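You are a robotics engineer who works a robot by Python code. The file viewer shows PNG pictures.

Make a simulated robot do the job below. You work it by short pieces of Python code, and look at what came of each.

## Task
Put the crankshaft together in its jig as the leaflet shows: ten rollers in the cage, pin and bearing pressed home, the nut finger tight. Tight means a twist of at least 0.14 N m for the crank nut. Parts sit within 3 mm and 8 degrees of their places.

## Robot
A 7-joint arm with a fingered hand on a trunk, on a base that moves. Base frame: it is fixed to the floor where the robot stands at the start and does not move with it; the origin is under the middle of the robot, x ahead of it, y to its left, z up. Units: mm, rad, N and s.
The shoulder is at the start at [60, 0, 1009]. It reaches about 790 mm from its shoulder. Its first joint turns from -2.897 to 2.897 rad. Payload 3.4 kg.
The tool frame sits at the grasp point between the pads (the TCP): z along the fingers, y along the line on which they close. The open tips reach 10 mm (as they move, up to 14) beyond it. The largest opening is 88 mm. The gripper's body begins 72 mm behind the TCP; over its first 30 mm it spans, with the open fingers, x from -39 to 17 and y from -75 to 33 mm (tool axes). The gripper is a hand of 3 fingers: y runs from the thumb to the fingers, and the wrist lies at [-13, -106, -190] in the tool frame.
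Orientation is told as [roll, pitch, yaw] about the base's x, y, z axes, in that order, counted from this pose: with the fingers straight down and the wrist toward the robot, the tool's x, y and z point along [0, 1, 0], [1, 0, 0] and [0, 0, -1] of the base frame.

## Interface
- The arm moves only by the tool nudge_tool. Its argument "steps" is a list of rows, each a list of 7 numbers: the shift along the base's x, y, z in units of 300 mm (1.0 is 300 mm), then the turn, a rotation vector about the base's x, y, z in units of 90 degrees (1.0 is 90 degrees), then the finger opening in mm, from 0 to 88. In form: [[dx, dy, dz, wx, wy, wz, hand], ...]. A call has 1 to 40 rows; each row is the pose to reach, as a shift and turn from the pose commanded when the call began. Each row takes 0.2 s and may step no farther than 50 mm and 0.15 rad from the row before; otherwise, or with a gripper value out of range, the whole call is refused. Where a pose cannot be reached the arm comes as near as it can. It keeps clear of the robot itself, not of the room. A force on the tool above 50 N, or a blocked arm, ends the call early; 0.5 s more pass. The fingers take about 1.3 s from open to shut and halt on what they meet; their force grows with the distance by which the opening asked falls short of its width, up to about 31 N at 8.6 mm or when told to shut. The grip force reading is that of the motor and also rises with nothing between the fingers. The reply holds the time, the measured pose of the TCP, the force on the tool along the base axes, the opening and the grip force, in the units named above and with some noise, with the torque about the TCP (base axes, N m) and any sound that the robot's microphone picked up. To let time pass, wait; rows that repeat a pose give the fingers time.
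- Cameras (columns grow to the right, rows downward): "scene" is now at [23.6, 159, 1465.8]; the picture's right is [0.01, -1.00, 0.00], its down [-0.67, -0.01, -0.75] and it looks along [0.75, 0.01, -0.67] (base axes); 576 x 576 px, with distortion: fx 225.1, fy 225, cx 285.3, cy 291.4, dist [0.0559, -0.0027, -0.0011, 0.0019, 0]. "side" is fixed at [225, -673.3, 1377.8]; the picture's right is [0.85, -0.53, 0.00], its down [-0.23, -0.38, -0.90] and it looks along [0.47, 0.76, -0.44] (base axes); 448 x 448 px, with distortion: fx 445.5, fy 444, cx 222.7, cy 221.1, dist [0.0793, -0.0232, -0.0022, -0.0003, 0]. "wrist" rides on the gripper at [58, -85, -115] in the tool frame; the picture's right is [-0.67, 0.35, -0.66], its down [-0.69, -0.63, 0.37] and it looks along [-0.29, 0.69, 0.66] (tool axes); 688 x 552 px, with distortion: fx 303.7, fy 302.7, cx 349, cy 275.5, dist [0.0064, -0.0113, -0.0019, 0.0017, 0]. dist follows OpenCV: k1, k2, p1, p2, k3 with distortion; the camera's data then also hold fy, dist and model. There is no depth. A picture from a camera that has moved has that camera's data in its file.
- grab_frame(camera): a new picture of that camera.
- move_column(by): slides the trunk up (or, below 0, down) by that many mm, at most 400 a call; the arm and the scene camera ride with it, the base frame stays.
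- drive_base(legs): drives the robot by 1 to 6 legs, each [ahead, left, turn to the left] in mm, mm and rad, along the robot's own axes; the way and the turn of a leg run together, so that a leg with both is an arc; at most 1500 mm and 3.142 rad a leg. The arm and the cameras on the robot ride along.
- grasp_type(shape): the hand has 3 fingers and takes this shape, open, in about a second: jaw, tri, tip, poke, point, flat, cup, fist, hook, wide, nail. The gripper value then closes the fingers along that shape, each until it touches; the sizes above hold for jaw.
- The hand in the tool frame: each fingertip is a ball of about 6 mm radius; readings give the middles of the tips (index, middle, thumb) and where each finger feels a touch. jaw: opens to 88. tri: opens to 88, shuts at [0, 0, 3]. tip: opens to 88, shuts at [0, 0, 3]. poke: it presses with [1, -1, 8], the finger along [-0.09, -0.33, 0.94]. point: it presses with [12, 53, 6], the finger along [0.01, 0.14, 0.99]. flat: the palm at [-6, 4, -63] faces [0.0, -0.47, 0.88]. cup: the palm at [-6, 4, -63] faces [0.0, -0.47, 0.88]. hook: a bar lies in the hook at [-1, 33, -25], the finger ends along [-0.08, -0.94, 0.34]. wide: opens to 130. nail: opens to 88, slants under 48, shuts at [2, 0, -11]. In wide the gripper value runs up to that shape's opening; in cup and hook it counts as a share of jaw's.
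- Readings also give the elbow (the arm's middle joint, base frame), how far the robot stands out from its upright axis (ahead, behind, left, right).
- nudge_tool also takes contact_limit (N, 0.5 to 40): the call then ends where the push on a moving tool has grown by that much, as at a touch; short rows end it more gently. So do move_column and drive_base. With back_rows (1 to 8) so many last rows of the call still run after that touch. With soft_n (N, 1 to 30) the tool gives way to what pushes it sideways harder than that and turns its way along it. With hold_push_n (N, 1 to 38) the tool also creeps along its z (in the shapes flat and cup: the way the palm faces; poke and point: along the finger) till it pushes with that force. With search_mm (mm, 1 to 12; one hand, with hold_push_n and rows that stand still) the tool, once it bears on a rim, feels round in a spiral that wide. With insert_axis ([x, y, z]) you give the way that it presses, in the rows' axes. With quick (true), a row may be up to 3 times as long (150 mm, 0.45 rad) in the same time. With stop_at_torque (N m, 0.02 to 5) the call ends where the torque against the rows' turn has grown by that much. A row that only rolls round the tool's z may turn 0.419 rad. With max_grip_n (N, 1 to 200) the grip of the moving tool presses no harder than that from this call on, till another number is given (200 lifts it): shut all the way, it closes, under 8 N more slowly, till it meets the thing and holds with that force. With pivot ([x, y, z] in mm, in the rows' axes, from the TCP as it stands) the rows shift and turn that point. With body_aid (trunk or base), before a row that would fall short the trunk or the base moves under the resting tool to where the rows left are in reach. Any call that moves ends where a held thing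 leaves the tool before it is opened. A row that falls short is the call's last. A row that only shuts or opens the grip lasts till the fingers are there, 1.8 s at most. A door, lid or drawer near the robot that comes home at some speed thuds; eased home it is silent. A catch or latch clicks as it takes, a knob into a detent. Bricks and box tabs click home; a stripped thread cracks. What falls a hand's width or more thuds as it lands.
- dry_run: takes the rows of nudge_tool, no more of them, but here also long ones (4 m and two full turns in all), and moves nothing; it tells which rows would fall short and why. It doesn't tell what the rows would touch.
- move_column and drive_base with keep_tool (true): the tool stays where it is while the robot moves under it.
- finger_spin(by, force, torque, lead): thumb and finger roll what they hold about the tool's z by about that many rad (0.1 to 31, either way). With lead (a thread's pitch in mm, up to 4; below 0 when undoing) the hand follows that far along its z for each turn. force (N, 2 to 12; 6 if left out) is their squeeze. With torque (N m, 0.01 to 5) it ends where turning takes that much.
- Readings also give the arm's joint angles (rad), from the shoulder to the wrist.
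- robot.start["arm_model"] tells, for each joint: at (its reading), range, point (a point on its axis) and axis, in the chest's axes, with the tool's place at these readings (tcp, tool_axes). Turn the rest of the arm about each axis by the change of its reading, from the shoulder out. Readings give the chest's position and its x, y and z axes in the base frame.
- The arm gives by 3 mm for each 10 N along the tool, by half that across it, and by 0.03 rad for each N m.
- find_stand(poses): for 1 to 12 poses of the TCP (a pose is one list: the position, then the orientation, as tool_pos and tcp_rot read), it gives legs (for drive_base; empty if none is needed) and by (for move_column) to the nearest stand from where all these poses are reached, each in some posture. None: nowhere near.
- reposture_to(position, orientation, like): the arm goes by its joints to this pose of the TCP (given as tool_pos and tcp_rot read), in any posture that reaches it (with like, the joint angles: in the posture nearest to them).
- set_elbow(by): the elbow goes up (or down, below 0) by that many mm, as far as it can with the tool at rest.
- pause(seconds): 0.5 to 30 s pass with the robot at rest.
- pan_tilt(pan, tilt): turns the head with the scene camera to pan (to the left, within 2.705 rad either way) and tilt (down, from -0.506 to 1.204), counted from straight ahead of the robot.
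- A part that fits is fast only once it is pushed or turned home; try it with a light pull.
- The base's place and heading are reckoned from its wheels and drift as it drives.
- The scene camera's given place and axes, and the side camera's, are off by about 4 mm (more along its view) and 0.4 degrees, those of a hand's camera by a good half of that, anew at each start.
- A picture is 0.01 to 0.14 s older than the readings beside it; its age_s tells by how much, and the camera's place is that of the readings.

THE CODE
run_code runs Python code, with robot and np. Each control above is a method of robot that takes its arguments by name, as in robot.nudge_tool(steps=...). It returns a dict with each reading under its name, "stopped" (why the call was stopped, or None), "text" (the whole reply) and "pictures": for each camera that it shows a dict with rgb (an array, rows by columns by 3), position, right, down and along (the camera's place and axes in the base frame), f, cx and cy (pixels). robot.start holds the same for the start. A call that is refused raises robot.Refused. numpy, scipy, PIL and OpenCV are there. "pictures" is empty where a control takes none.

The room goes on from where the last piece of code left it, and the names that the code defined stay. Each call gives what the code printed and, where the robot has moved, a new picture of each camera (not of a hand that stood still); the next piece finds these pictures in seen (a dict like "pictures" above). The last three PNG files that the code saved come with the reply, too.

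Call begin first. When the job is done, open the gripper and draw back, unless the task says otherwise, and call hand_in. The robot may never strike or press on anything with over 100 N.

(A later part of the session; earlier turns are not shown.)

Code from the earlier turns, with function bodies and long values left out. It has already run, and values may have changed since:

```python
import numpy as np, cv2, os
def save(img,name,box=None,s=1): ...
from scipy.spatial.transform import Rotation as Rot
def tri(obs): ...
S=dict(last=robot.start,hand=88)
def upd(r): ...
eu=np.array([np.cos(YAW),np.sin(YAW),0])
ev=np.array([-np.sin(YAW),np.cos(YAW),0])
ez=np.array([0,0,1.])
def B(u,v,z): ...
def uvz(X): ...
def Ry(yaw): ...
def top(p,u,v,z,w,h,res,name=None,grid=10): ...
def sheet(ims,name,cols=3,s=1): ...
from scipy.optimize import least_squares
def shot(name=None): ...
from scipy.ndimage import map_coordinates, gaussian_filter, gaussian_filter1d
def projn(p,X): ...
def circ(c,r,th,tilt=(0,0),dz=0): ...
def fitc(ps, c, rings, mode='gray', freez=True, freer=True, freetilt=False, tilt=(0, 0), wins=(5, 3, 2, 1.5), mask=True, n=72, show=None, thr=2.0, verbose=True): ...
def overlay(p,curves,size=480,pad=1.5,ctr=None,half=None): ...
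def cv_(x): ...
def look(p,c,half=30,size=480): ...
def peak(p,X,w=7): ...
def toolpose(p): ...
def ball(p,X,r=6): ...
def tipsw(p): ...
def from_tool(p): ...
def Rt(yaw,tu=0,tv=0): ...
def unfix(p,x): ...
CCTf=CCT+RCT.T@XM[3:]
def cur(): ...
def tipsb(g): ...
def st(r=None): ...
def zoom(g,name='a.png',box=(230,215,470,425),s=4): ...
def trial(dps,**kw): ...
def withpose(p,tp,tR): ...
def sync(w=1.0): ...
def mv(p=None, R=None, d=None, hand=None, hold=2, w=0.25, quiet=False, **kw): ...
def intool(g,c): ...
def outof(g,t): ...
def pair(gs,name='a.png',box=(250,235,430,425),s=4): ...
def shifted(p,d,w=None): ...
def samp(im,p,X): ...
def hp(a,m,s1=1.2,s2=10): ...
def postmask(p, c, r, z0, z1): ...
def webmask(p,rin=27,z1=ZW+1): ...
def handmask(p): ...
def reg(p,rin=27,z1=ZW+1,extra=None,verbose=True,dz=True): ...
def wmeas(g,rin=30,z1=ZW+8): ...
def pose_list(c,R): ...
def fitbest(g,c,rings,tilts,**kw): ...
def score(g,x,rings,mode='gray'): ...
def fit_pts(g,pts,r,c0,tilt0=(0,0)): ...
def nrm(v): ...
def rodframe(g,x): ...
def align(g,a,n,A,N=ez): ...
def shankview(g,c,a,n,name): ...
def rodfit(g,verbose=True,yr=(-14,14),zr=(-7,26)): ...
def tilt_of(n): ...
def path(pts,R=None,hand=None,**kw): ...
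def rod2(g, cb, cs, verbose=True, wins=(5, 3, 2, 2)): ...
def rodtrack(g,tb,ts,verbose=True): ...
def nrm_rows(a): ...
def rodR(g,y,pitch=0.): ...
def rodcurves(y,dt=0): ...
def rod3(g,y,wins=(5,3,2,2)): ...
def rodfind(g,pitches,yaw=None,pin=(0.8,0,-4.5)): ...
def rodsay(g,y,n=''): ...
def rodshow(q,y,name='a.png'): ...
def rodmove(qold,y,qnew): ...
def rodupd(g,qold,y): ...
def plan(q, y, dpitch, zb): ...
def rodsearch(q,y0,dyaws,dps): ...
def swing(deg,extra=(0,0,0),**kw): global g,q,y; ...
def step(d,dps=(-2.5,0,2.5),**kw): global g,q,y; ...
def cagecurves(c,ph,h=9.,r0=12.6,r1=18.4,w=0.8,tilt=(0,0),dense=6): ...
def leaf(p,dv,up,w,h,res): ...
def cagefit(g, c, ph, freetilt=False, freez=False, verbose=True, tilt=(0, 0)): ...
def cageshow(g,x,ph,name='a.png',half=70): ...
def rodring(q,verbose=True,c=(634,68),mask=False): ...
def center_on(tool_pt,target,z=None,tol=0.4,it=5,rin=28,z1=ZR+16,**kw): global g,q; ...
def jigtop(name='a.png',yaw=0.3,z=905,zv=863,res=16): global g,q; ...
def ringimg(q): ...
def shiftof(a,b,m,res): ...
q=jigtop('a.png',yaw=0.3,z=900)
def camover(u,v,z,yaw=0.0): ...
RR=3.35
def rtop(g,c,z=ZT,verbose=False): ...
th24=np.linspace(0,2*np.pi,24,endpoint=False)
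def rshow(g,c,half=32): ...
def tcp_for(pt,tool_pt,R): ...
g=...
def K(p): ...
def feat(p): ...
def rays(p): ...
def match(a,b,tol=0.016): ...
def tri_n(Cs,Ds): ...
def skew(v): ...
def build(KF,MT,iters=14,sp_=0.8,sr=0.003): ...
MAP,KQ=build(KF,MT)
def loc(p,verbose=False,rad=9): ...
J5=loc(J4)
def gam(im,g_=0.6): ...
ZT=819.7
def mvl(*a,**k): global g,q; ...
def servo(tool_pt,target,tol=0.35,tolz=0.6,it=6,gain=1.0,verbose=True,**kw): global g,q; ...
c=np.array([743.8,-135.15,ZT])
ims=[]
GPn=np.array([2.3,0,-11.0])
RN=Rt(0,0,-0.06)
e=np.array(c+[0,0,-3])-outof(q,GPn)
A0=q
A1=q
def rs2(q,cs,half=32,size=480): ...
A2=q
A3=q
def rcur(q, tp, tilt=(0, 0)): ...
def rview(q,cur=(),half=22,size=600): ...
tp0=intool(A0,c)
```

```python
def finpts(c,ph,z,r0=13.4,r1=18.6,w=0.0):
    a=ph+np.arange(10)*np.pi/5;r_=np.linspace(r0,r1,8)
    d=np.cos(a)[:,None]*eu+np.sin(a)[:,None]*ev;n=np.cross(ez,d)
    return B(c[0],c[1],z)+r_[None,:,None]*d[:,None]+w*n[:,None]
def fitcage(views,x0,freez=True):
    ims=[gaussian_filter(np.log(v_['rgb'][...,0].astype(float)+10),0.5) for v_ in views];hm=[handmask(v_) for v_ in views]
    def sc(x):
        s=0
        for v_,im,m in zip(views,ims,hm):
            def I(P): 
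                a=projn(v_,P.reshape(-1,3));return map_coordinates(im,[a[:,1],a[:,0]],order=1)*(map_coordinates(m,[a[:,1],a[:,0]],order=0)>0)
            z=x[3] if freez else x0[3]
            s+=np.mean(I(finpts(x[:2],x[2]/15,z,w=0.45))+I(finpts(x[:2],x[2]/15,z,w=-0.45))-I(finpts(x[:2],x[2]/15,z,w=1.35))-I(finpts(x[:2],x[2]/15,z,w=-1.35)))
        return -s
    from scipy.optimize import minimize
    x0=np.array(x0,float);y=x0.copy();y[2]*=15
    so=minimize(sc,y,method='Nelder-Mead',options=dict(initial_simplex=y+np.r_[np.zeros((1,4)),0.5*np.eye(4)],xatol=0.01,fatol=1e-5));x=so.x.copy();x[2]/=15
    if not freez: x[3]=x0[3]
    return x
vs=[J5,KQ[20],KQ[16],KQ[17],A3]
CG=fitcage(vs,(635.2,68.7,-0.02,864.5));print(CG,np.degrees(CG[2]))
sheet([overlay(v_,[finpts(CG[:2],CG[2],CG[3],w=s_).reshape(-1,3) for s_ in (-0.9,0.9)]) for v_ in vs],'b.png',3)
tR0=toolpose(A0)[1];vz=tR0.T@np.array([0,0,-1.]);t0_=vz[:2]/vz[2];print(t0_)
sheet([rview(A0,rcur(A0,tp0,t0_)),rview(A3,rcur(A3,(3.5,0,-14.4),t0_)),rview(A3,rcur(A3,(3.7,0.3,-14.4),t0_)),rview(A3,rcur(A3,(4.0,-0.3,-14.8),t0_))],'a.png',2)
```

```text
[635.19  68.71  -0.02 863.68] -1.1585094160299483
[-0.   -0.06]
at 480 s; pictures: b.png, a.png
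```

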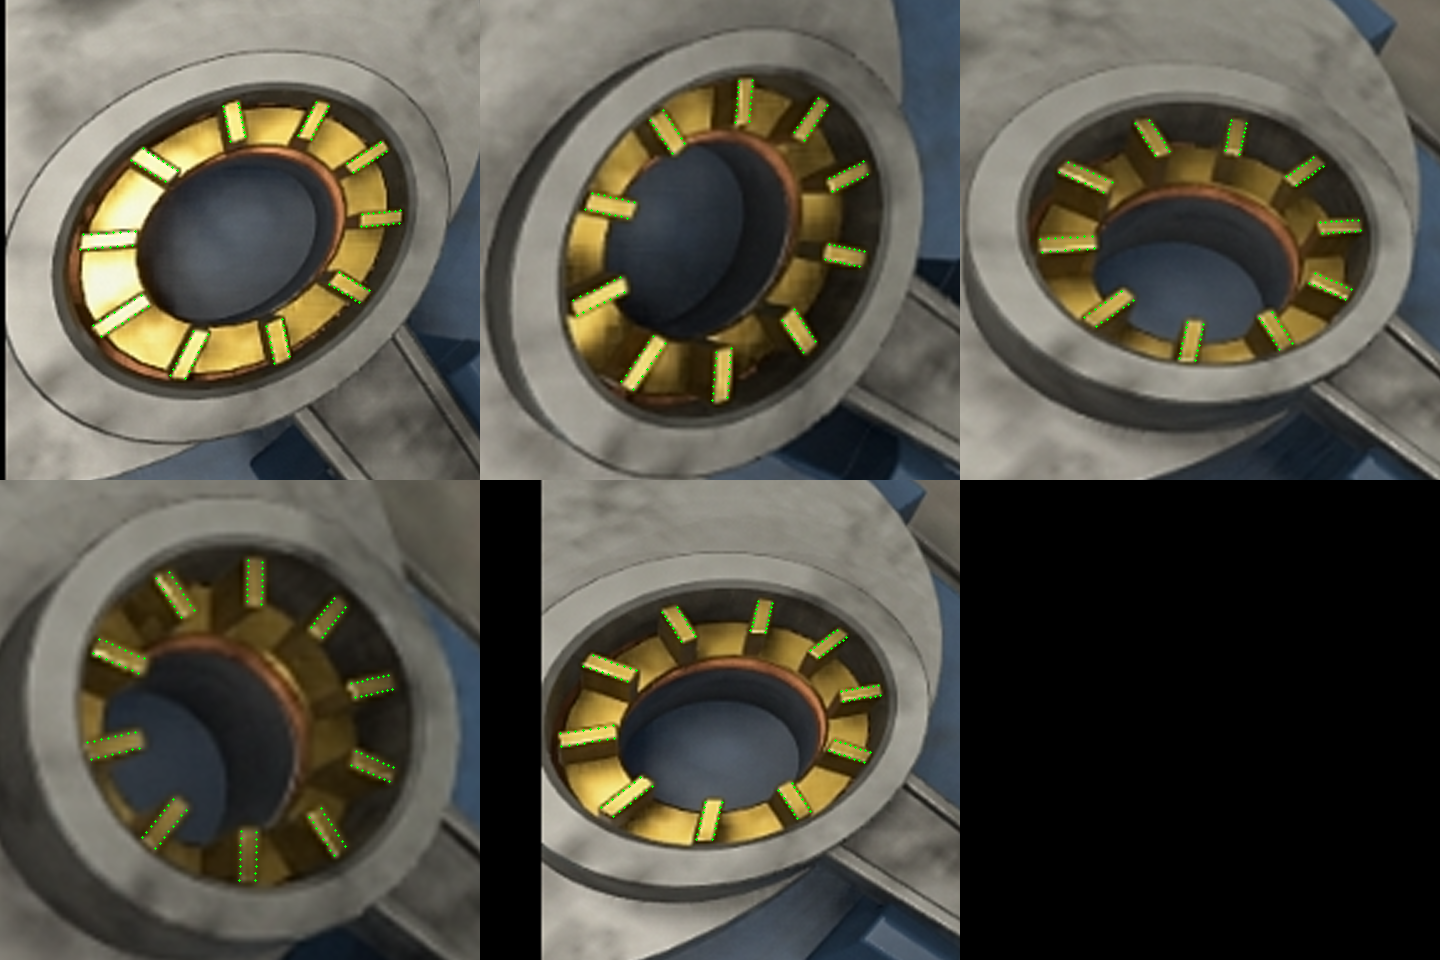

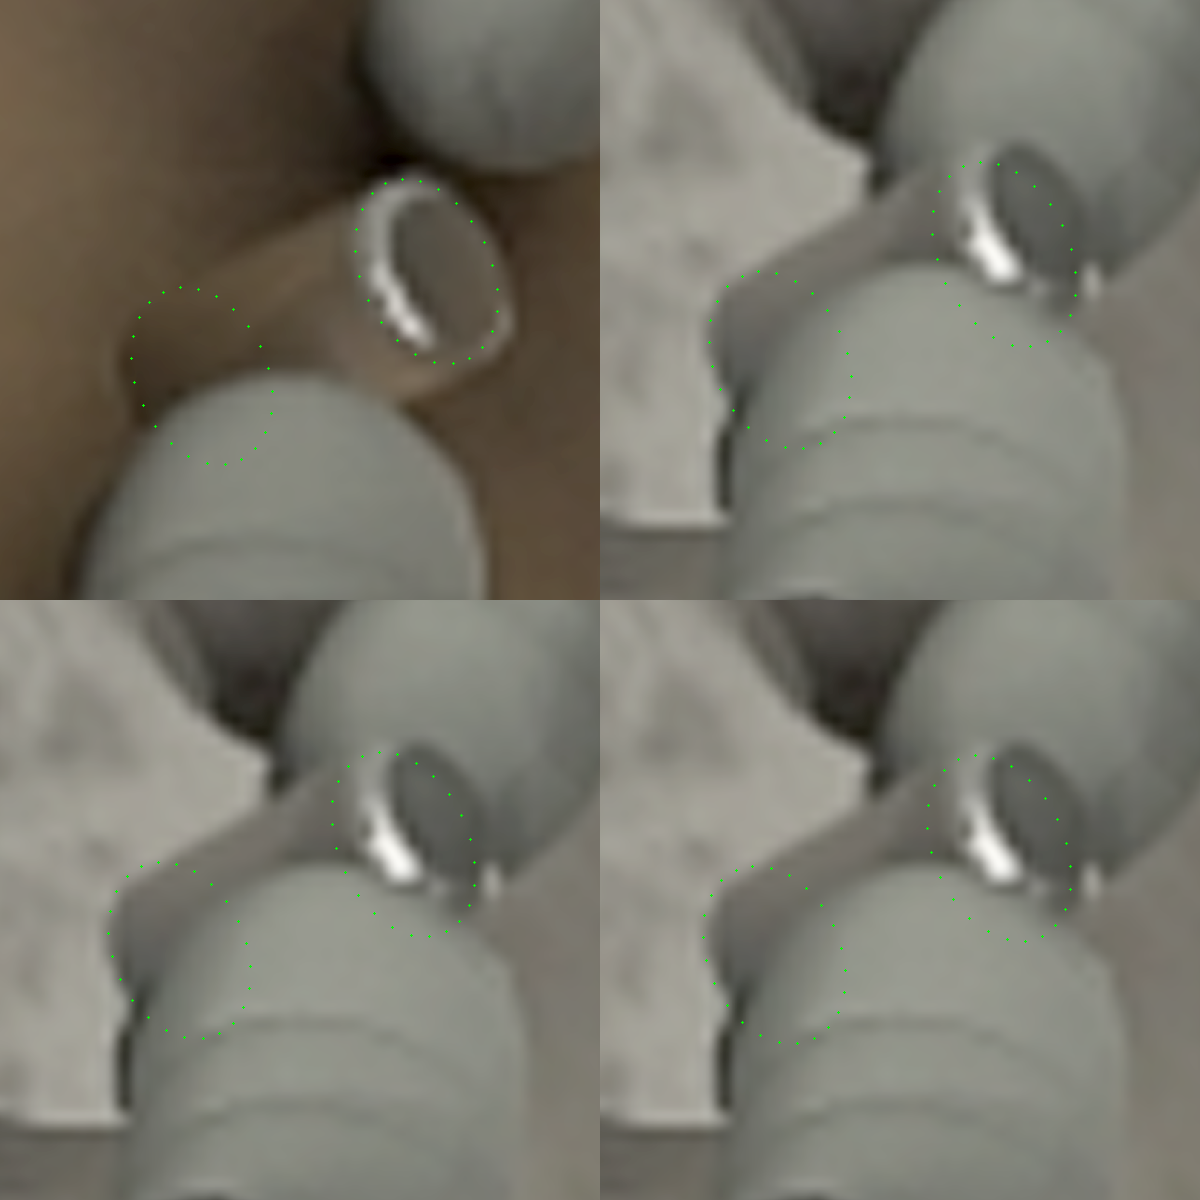

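```python
RODC=np.array([634.8,68.9,867.4])
def pocket(k,r=15.7):
    a=CG[2]+np.pi/10+k*np.pi/5;c0=(CG[:2]+RODC[:2])/2;return c0+r*np.array([np.cos(a),np.sin(a)])
bot=np.array([3.1,-0.55,-0.1]);pk=pocket(-1);print(pk)
mvl(tcp_for([pk[0],pk[1],900],bot,RN))
mvl(d=np.r_[pk,872]-outof(q,bot),step=15)
servo(bot,np.r_[pk,869.5],tol=0.5,tolz=1.0)
B0=q
mvl(d=np.r_[pk,865.3]-outof(q,bot),step=2,contact_limit=1.0)
print(outof(q,bot));st();B1=q
def jv(q): return gam(overlay(q,[finpts(CG[:2],CG[2],CG[3],w=s_).reshape(-1,3)[::7] for s_ in (0,)],size=700,half=60,ctr=np.array([325.,328.])),0.7)
sheet([jv(B0),jv(B1)],'a.png',2)
sheet([rview(A3),rview(B1)],'b.png',2)
```

```text
[649.83  63.65]
  err [-0.37  0.55 -3.54] sig 0.07
  err [-0.14  0.26  0.55] sig 0.06
[649.    63.24 864.75]
t 483.9 gap 3.1 grip 2.7 tips [[3.9, 6.7, -10.1], [-6.9, -3.2, -44.5], [1.8, -10.9, -12.4]] touch [[2.8, 2.2, -10.6], None, [3.8, -4.4, -10.2]] F [0.54, -0.04, 0.1] T [0.02, 0.01, -0.02] stop None
at 484 s; pictures: scene, wrist, side, a.png, b.png
```

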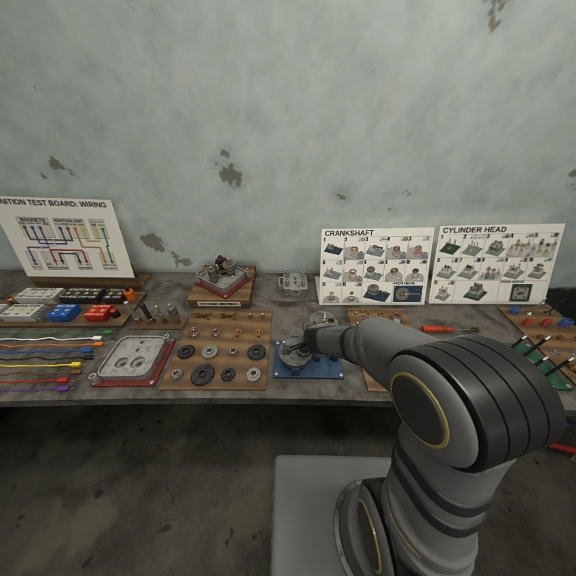

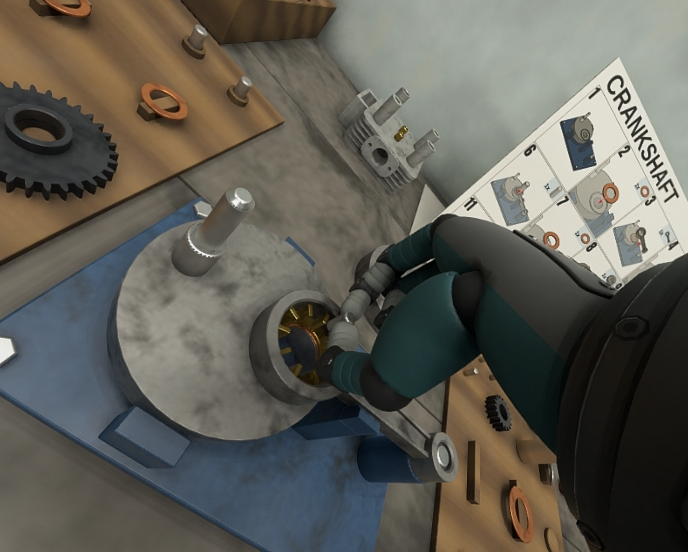

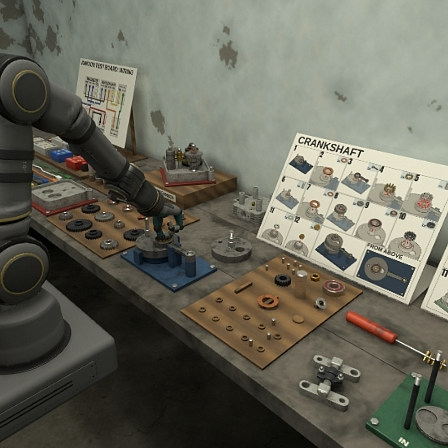

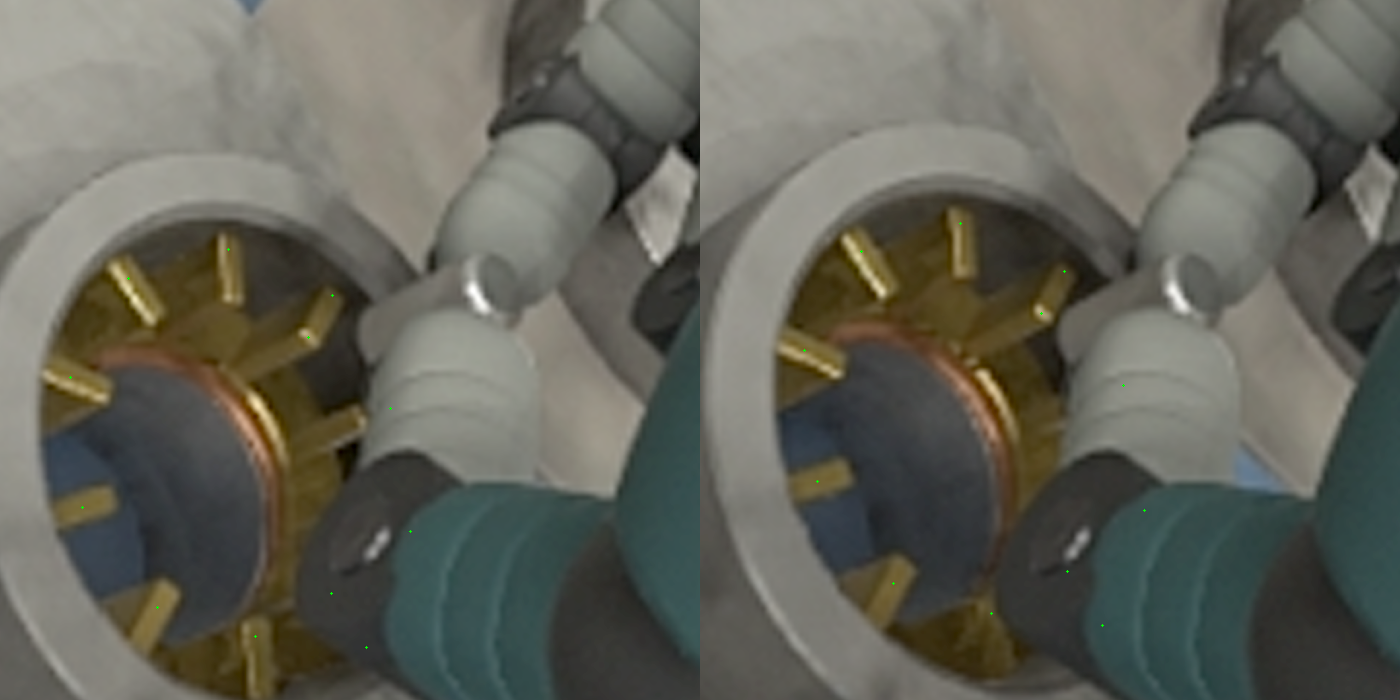

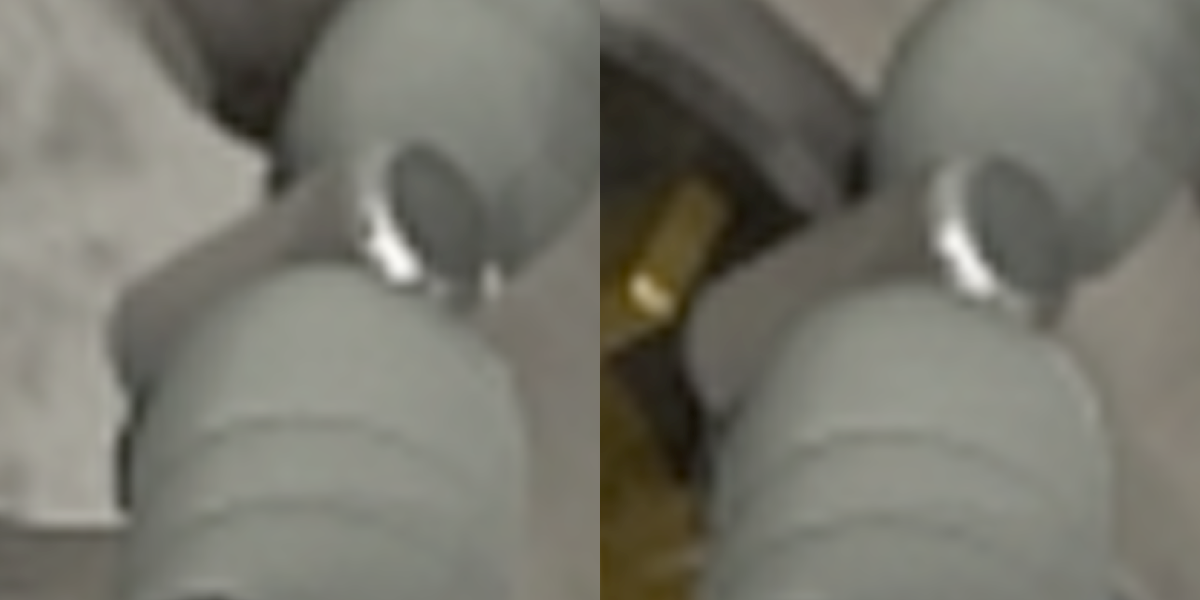

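```python
bot=np.array([3.9,-1.2,-0.1])
servo(bot,np.r_[pk,864.7],tol=0.35,tolz=0.7,it=4,contact_limit=1.5)
B2=q;st()
mvl(d=(0,0,-2.0),step=1,contact_limit=0.8);st();print(outof(q,bot));B3=q
sheet([jv(B2),jv(B3)],'a.png',2)
sheet([rview(B2,rcur(B2,(3.6,-0.6,-14.9),t0_)),rview(B3)],'b.png',2)
```

```text
err [ 1.48 -0.38 -0.01] sig 0.06
  err [-0.09  0.21  0.29] sig 0.06
t 484.7 gap 3.1 grip 2.8 tips [[3.9, 6.7, -10.1], [-6.9, -3.2, -44.5], [1.8, -10.9, -12.4]] touch [[4.0, 2.1, -10.7], None, [4.3, -5.1, -11.9]] F [0.29, -0.06, -0.29] T [0.04, -0.01, -0.03] stop None
t 485.7 gap 3.7 grip 2.7 tips [[3.0, 6.8, -9.9], [-6.9, -3.2, -44.5], [3.7, -9.1, -11.4]] touch [[3.6, 2.7, -10.6], None, [4.2, -3.0, -10.6]] F [-0.24, -0.01, -0.01] T [0.02, 0.03, 0.02] stop None
[649.5   63.15 863.23]
at 486 s; pictures: scene, wrist, side, a.png, b.png
```

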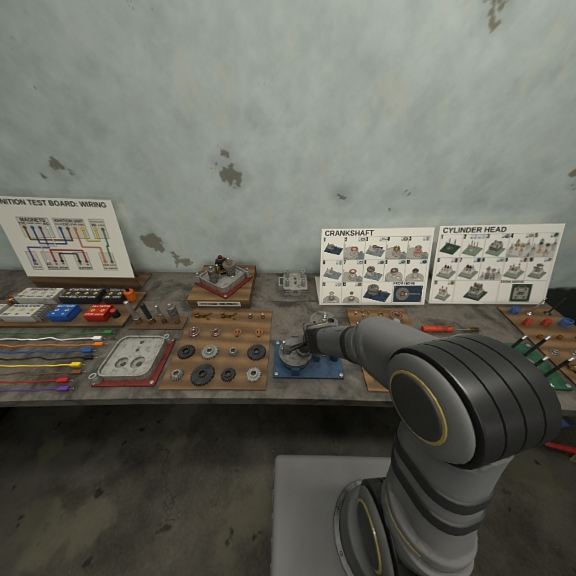

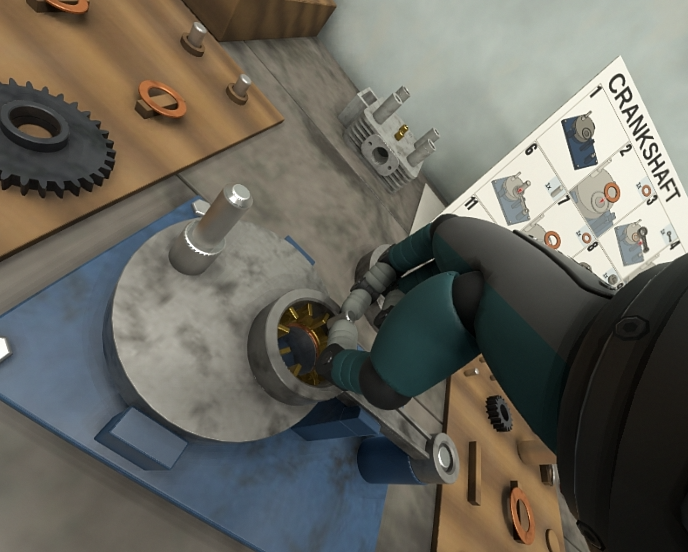

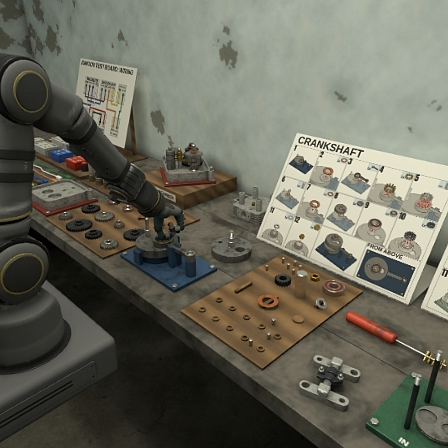

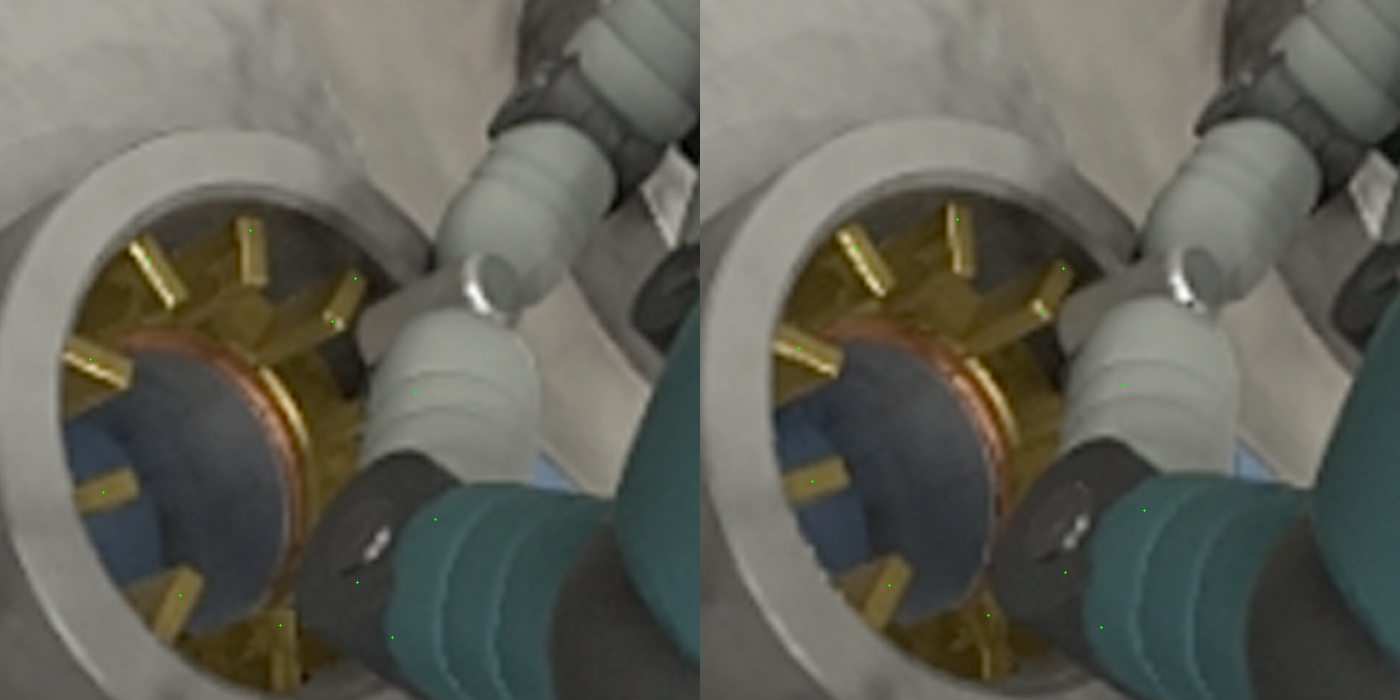

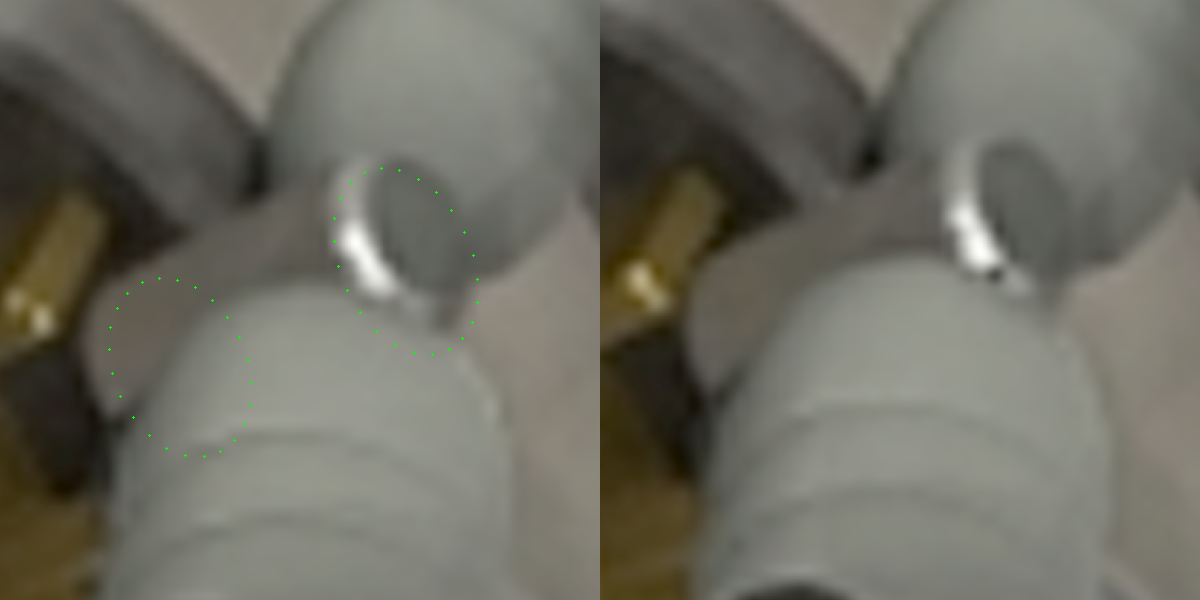

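```python
RLN=14.7
def ideal(pk,zb): return [circ((pk[0],pk[1],zb+0.9),RR,th24),circ((pk[0],pk[1],zb+RLN-0.9),RR,th24)]
r=upd(robot.pause(seconds=0.5));g=shot();q=loc(g);st();B4=q
sheet([rview(A0,ideal(c[:2],ZT-RLN)),rview(B2,ideal(pk,864.4)),rview(B3,ideal(pk,863.2)),rview(B4,ideal(pk,863.2))],'a.png',2)
```

```text
t 486.2 gap 3.7 grip 2.9 tips [[3.0, 6.8, -9.9], [-6.9, -3.2, -44.5], [3.7, -9.1, -11.4]] touch [[4.4, 3.6, -10.5], None, [4.4, -3.9, -11.0]] F [-0.51, -0.16, 0.1] T [0.03, 0.02, -0.01] stop None
at 486 s; pictures: scene, wrist, side, a.png
```

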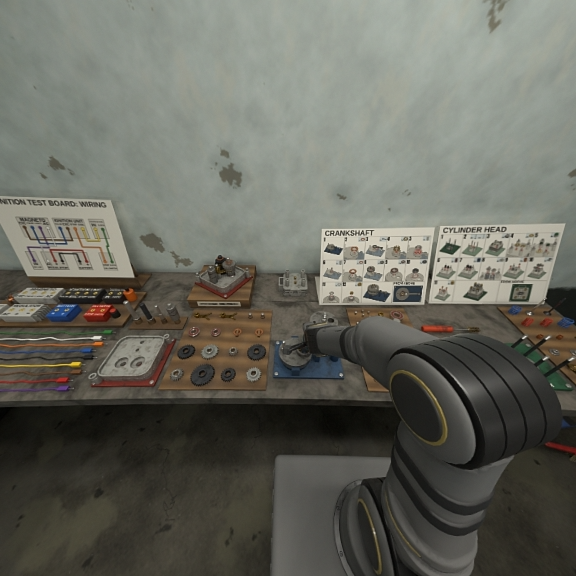

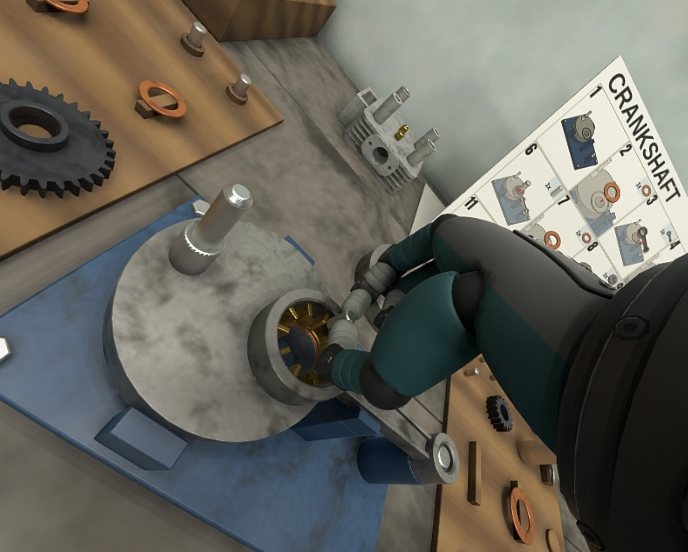

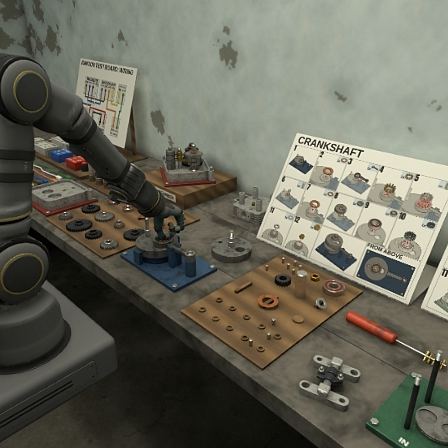

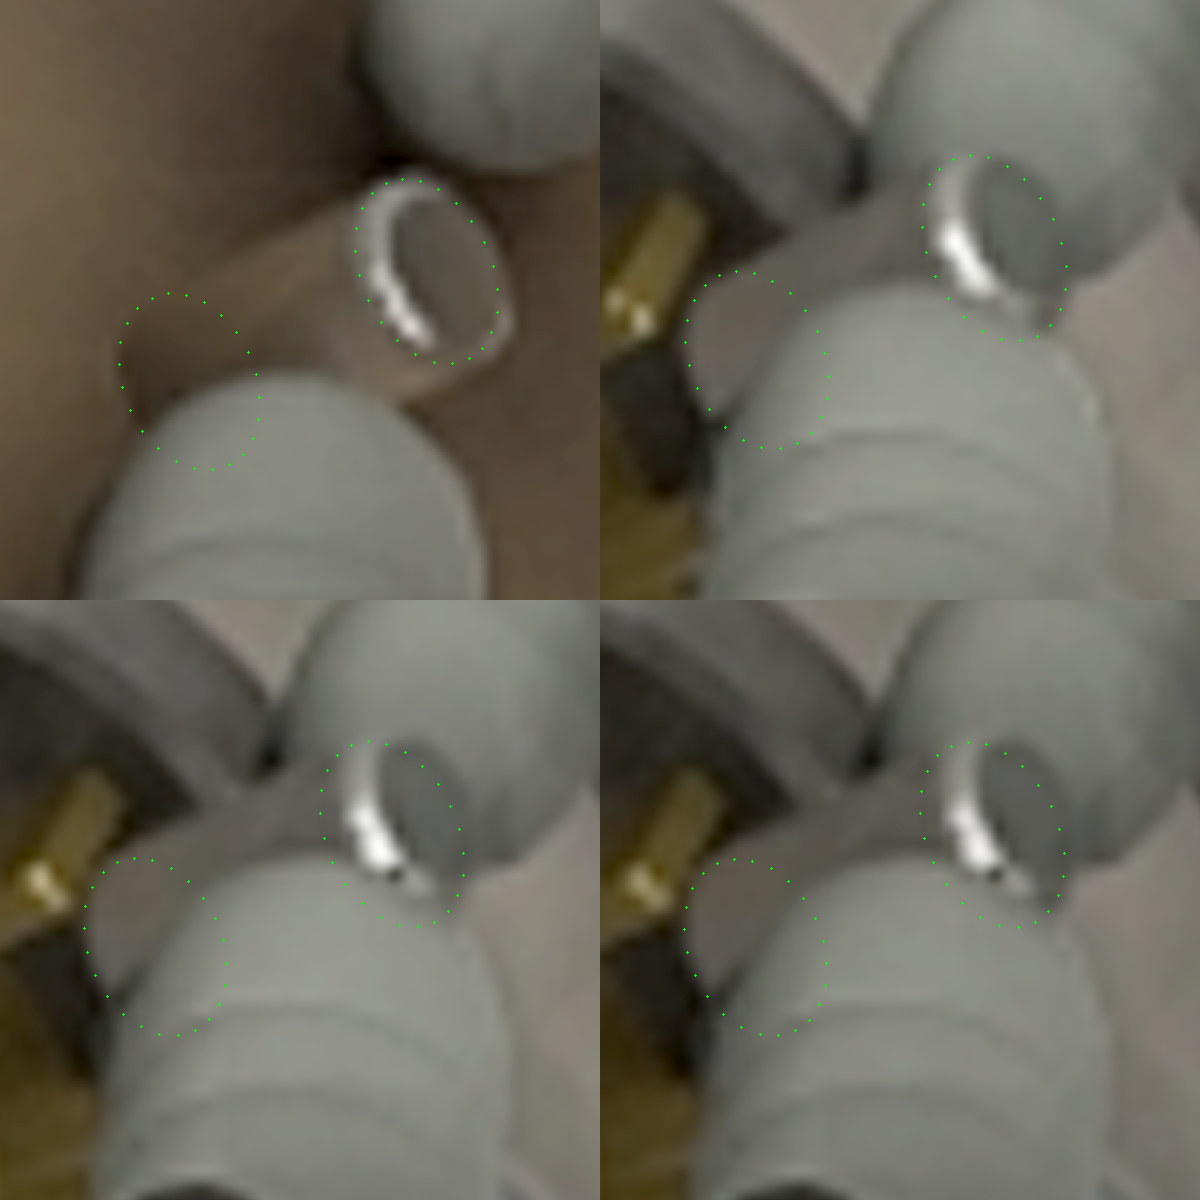

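```python
mvl(hand=13,hold=3);st();B5=q
mvl(d=(0,0,25),step=8)
def jt(name='a.png',yaw=0.0,z=900,du=-14,dv=8,zv=867.4,res=14):
    R_=Ry(yaw) if yaw else RN;c_=np.array([RODC[0]+du,RODC[1]+dv,0])-uvz(R_@CCTf);mvl((c_[0],c_[1],z),R_)
    return top(q,RODC[0],RODC[1],zv,56,56,res,name,grid=5)
jt('b.png');save(jv(B5),'a.png')
```

```text
t 488.0 gap 12.9 grip 0.1 tips [[1.0, 13.2, -9.8], [-6.6, -2.9, -38.6], [2.0, -13.4, -11.9]] touch None F [-0.1, 0.0, 0.18] T [0.01, 0.02, 0.0] stop None
at 490 s; pictures: scene, wrist, side, b.png, a.png
```

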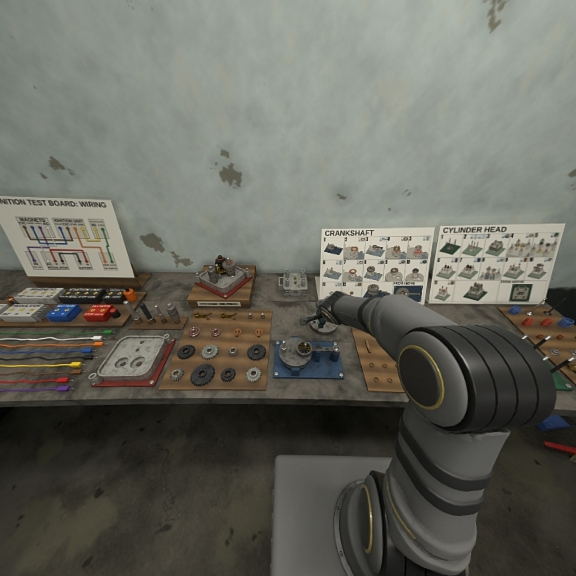

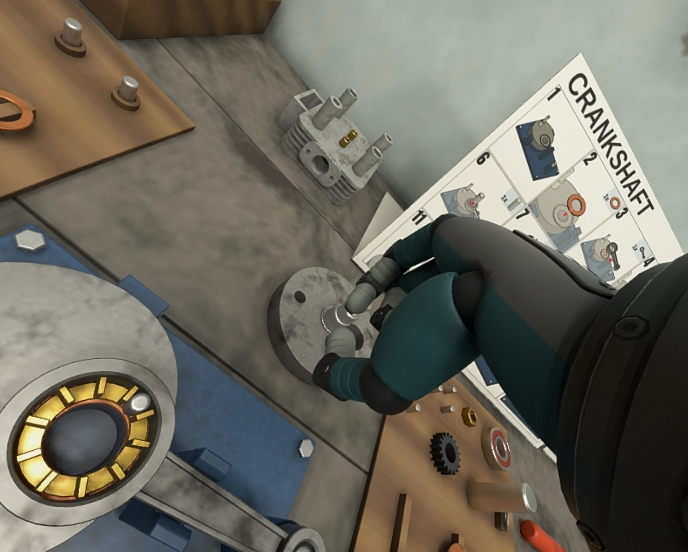

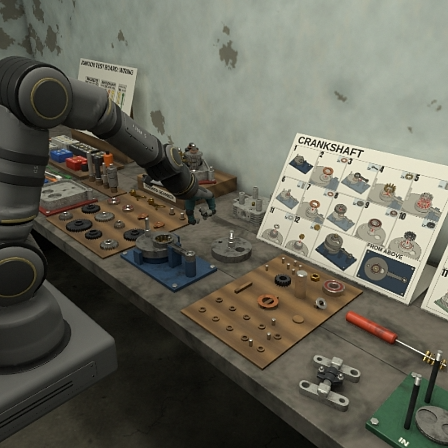

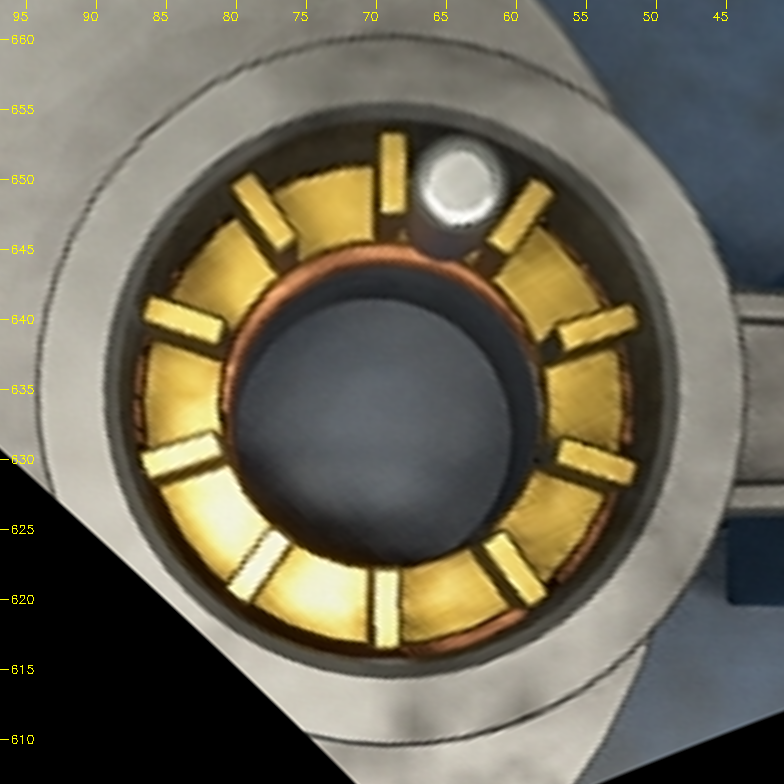

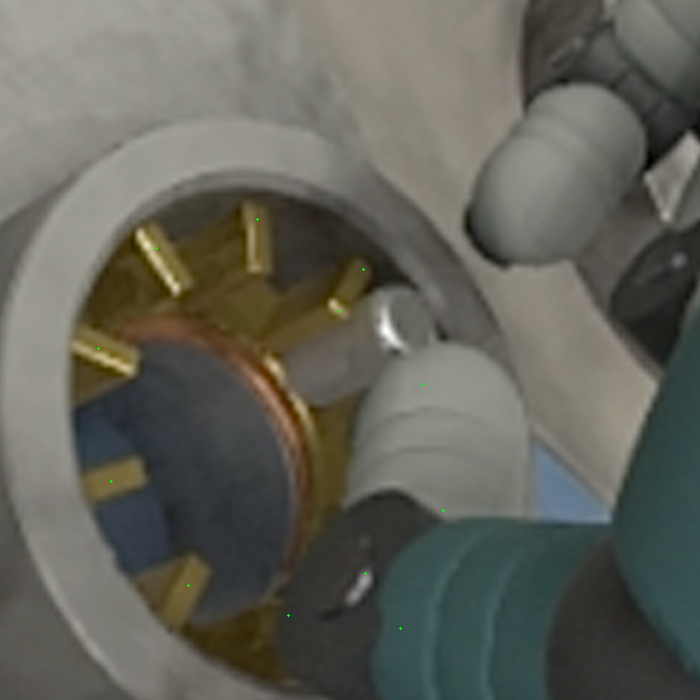

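```python
JT=[q]
X,res=tri([(JT[0],projn(JT[0],B(649.5,64.0,867.4))),(B5,np.array([325+(407-350)/700*120,328+(319-350)/700*120]))]);print('roller1 top',uvz(X),res)
def rfit(c,views=None,lim=0.62,show=None):
    vs=[]
    for t in (views or KQ):
        d=B(c[0],c[1],ZT)-t['position'];a=projn(t,B(c[0],c[1],ZT))
        if np.hypot(*d[:2])/-d[2]<lim and 12<a[0]<676 and 12<a[1]<540 and cv2.erode(handmask(t),np.ones((15,15),np.uint8))[int(a[1]),int(a[0])]: vs.append(t)
    if not vs: print('no view',c);return None,[]
    x=fitc(vs,(c[0],c[1],ZT-0.7),[(3.25,1)],mode='blue',freez=False,freer=False,wins=(4,2.5,1.5),mask=False,n=36,verbose=False)
    return np.array([x[0],x[1],ZT]),vs
RP=[];ims=[]
for c_ in [(743.5,-135),(777.4,-138.5),(833,-145),(820.3,-169.7),(842.5,-173.5),(810,-192.9),(835,-194.3),(634,-278),(595.7,-297),(558,-285)]:
    x,vs=rfit(c_,lim=0.8);RP.append(x);print(x,len(vs))
    if x is not None:
        v_=min(vs,key=lambda t:np.hypot(*(uvz(t['position'])[:2]-x[:2])));ims.append(gam(overlay(v_,[circ(x,3.3,th24,dz=-0.9)],size=300,half=12)))
sheet(ims,'a.png',5)
# tracker for the roller top in the grip
TP_REF=intool(B2,(pk[0],pk[1],864.4+RLN));print('ref',TP_REF)
def patch(q,ctr,hw,hh,s=6):
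    M=np.array([[s,0,s*(hw-ctr[0])],[0,s,s*(hh-ctr[1])]],float)
    return cv2.warpAffine(np.log(q['rgb'].astype(np.float32).mean(2)+8),M,(int(2*hw*s),int(2*hh*s)),flags=cv2.INTER_CUBIC)
def toolpx(q,t): tp,tR=toolpose(q);return projn(q,tp+tR@np.array(t,float))
PX_REF=toolpx(B2,TP_REF)+[-0.3,-0.3];TPL=patch(B2,PX_REF,6,6.5)
def rtrack(q,ztop):
    I=patch(q,PX_REF,13,13.5);m=cv2.matchTemplate(I,TPL,cv2.TM_CCOEFF_NORMED);_,cc,_,l=cv2.minMaxLoc(m)
    px=toolpx(B2,TP_REF)+(np.array(l)/6.-7)
    so=least_squares(lambda y:toolpx(q,[y[0],y[1],ztop])-px,TP_REF[:2]);return np.r_[so.x,ztop],cc
for t in (A0,A1,A2,A3,B0,B1,B2,B3): print(rtrack(t,-14.6))
```

```text
roller1 top [649.56  64.16 867.56] [0.17, 0.17]
[ 743.86 -135.28  819.7 ] 6
[ 777.78 -138.57  819.7 ] 7
[ 832.72 -144.87  819.7 ] 3
[ 820.18 -169.75  819.7 ] 3
[ 842.62 -173.51  819.7 ] 3
[ 809.99 -192.86  819.7 ] 3
[ 834.64 -194.23  819.7 ] 3
[ 635.56 -277.44  819.7 ] 1
no view (595.7, -297)
None 0
[ 559.49 -286.42  819.7 ] 2
ref [  4.17  -0.42 -14.77]
(array([  2.39,  -0.83, -14.6 ]), 0.5410762429237366)
(array([  3.58,   0.82, -14.6 ]), 0.8401384949684143)
(array([  3.38,   0.66, -14.6 ]), 0.8759267330169678)
(array([  3.62,   0.89, -14.6 ]), 0.9262111783027649)
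(array([  4.07,  -0.27, -14.6 ]), 0.9956781268119812)
(array([  4.07,  -0.27, -14.6 ]), 0.9974178671836853)
(array([  4.07,  -0.27, -14.6 ]), 1.0)
(array([  4.13,   0.76, -14.6 ]), 0.9510877728462219)
at 490 s; pictures: a.png
```

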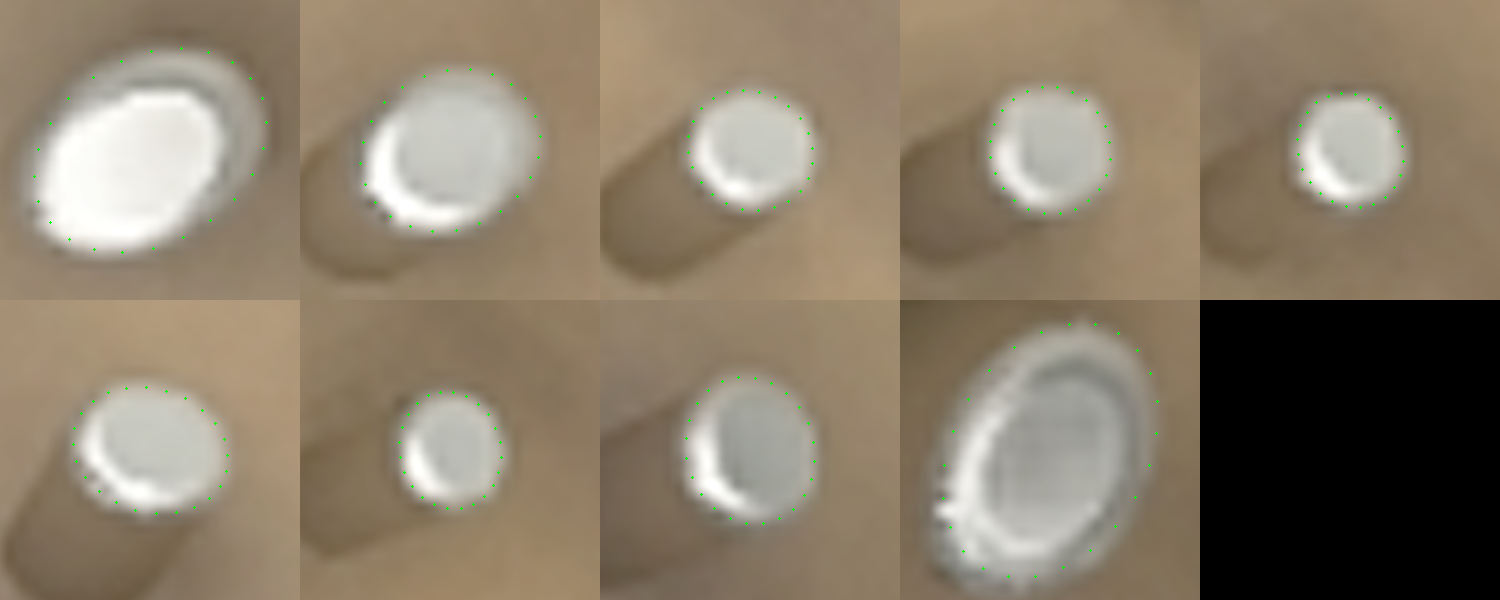

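```python
def RNy(y): return Rot.from_rotvec([0,0,y]).as_matrix()@RN
def rpick(c,yaw=0.,top=(3.0,0.2,-13.5)):
    global PA,PB,ZTOP
    c=np.array([c[0],c[1],ZT]);R_=RNy(yaw);top=np.array(top)
    p_=tcp_for(c,top,R_);z0=uvz(S['cp'])[2]
    mvl((p_[0],p_[1],max(z0,890)),R_,hand=13,max_grip_n=20)
    mvl(p_+[0,0,16])
    servo(top,c+[0,0,14],tol=1.0,tolz=3,it=2,verbose=False)
    mvl(d=c-outof(q,top),step=6,contact_limit=2)
    e=servo(top,c,tol=0.45,tolz=0.45,it=9,gain=0.85,verbose=False);PA=q
    t=intool(q,c);ZTOP=t[2]-0.3;print('pick err',e,'top in tool',t)
    if np.hypot(*e[:2])>0.9 or abs(e[2])>0.9: print('NOT CLOSED');return False
    mvl(hand=0,max_grip_n=3,hold=3)
    mvl(d=(0,0,16),step=6);PB=q;tt,cc=rtrack(q,ZTOP);print('held',tt,'cc %.2f'%cc,'gap',S['last']['finger_gap'],'touch',S['last'].get('touch'))
    return cc>0.6 and S['last']['finger_gap']>2
def rbot(q):
    tt,cc=rtrack(q,ZTOP);return outof(q,tt)-[0,0,RLN],cc
def rservo(tg,tol=0.4,tolz=0.6,it=6,**kw):
    for i in range(it+1):
        b,cc=rbot(q);e=np.array(tg)-b
        if cc<0.6: print('track lost',cc);return None
        if (np.hypot(*e[:2])<tol and abs(e[2])<tolz) or i==it: break
        mvl(d=0.85*e,**kw)
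        if S['last']['stopped']: print('STOP');b,cc=rbot(q);e=np.array(tg)-b;break
    print('  at z %.1f err'%b[2],e,'cc %.2f'%cc,'n',i);return e
def rplace(k,r=15.8):
    global pk,PC,PD
    pk=pocket(k,r);tt,cc=rtrack(q,ZTOP)
    mvl(d=(0,0,895-uvz(S['cp'])[2]))
    p_=tcp_for([pk[0],pk[1],885+RLN],tt,RN);mvl((p_[0],p_[1],895),RN)
    b,cc=rbot(q);mvl(d=np.r_[pk,873]-b,step=12)
    e=rservo(np.r_[pk,869.8],tol=0.5,tolz=1.0);PC=q
    if e is None: return False
    b,cc=rbot(q);mvl(d=np.r_[pk,865.2]-b,step=2,contact_limit=1.0)
    e=rservo(np.r_[pk,865.0],tol=0.4,tolz=0.8,contact_limit=1.5)
    if e is None: return False
    b,cc=rbot(q);zlow=867.6+4.3+0.2-uvz(toolpose(q)[0])[2]-8.6   # lower till the nails are just over the rod
    mvl(d=(0.7*(pk[0]-b[0]),0.7*(pk[1]-b[1]),zlow),step=1.5,contact_limit=0.8)
    b,cc=rbot(q);print('final',b,'err',pk-b[:2],'cc %.2f'%cc,'stop',S['last']['stopped']);PD=q
    return b
def rsheet(name='a.png'):
    sheet([rview(PA,size=450),rview(PB,size=450),rview(PC,ideal(pk,rbot(PC)[0][2]),size=450),rview(PD,ideal(pk,rbot(PD)[0][2]),size=450)],name,4)
if rpick(RP[1]):
    b=rplace(0);rsheet();save(jv(q),'b.png')
```

```text
pick err [-0.13 -0.08 -0.01] top in tool [  2.92   0.07 -13.5 ]
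held [  3.76   0.2  -13.8 ] cc 0.90 gap 3.2 touch [[3.7, 1.9, -11.0], None, [2.8, -3.5, -11.1]]
  at z 869.7 err [-0.48 -0.15  0.08] cc 0.92 n 3
  at z 865.0 err [-0.1   0.04  0.03] cc 0.94 n 1
at [650.46  69.64 863.72] cmd [650.7   69.67 863.99] t 512.9 gap 0.1 grip 3.0 tips [[3.0, 3.4, -10.7], [-6.4, -3.3, -43.7], [2.6, -7.5, -12.5]] touch None F [-0.48, -0.51, 0.39] T [0.02, 0.04, -0.03] stop stopped in row 4: the force on the tool changed by as much as was asked; the commanded pose now lies on the row's line, as far along as the tool got
final [651.05  70.69 862.99] err [-0.93  2.7 ] cc 0.56 stop stopped in row 4: the force on the tool changed by as much as was asked; the commanded pose now lies on the row's line, as far along as the tool got
at 513 s; pictures: scene, wrist, side, a.png, b.png
```

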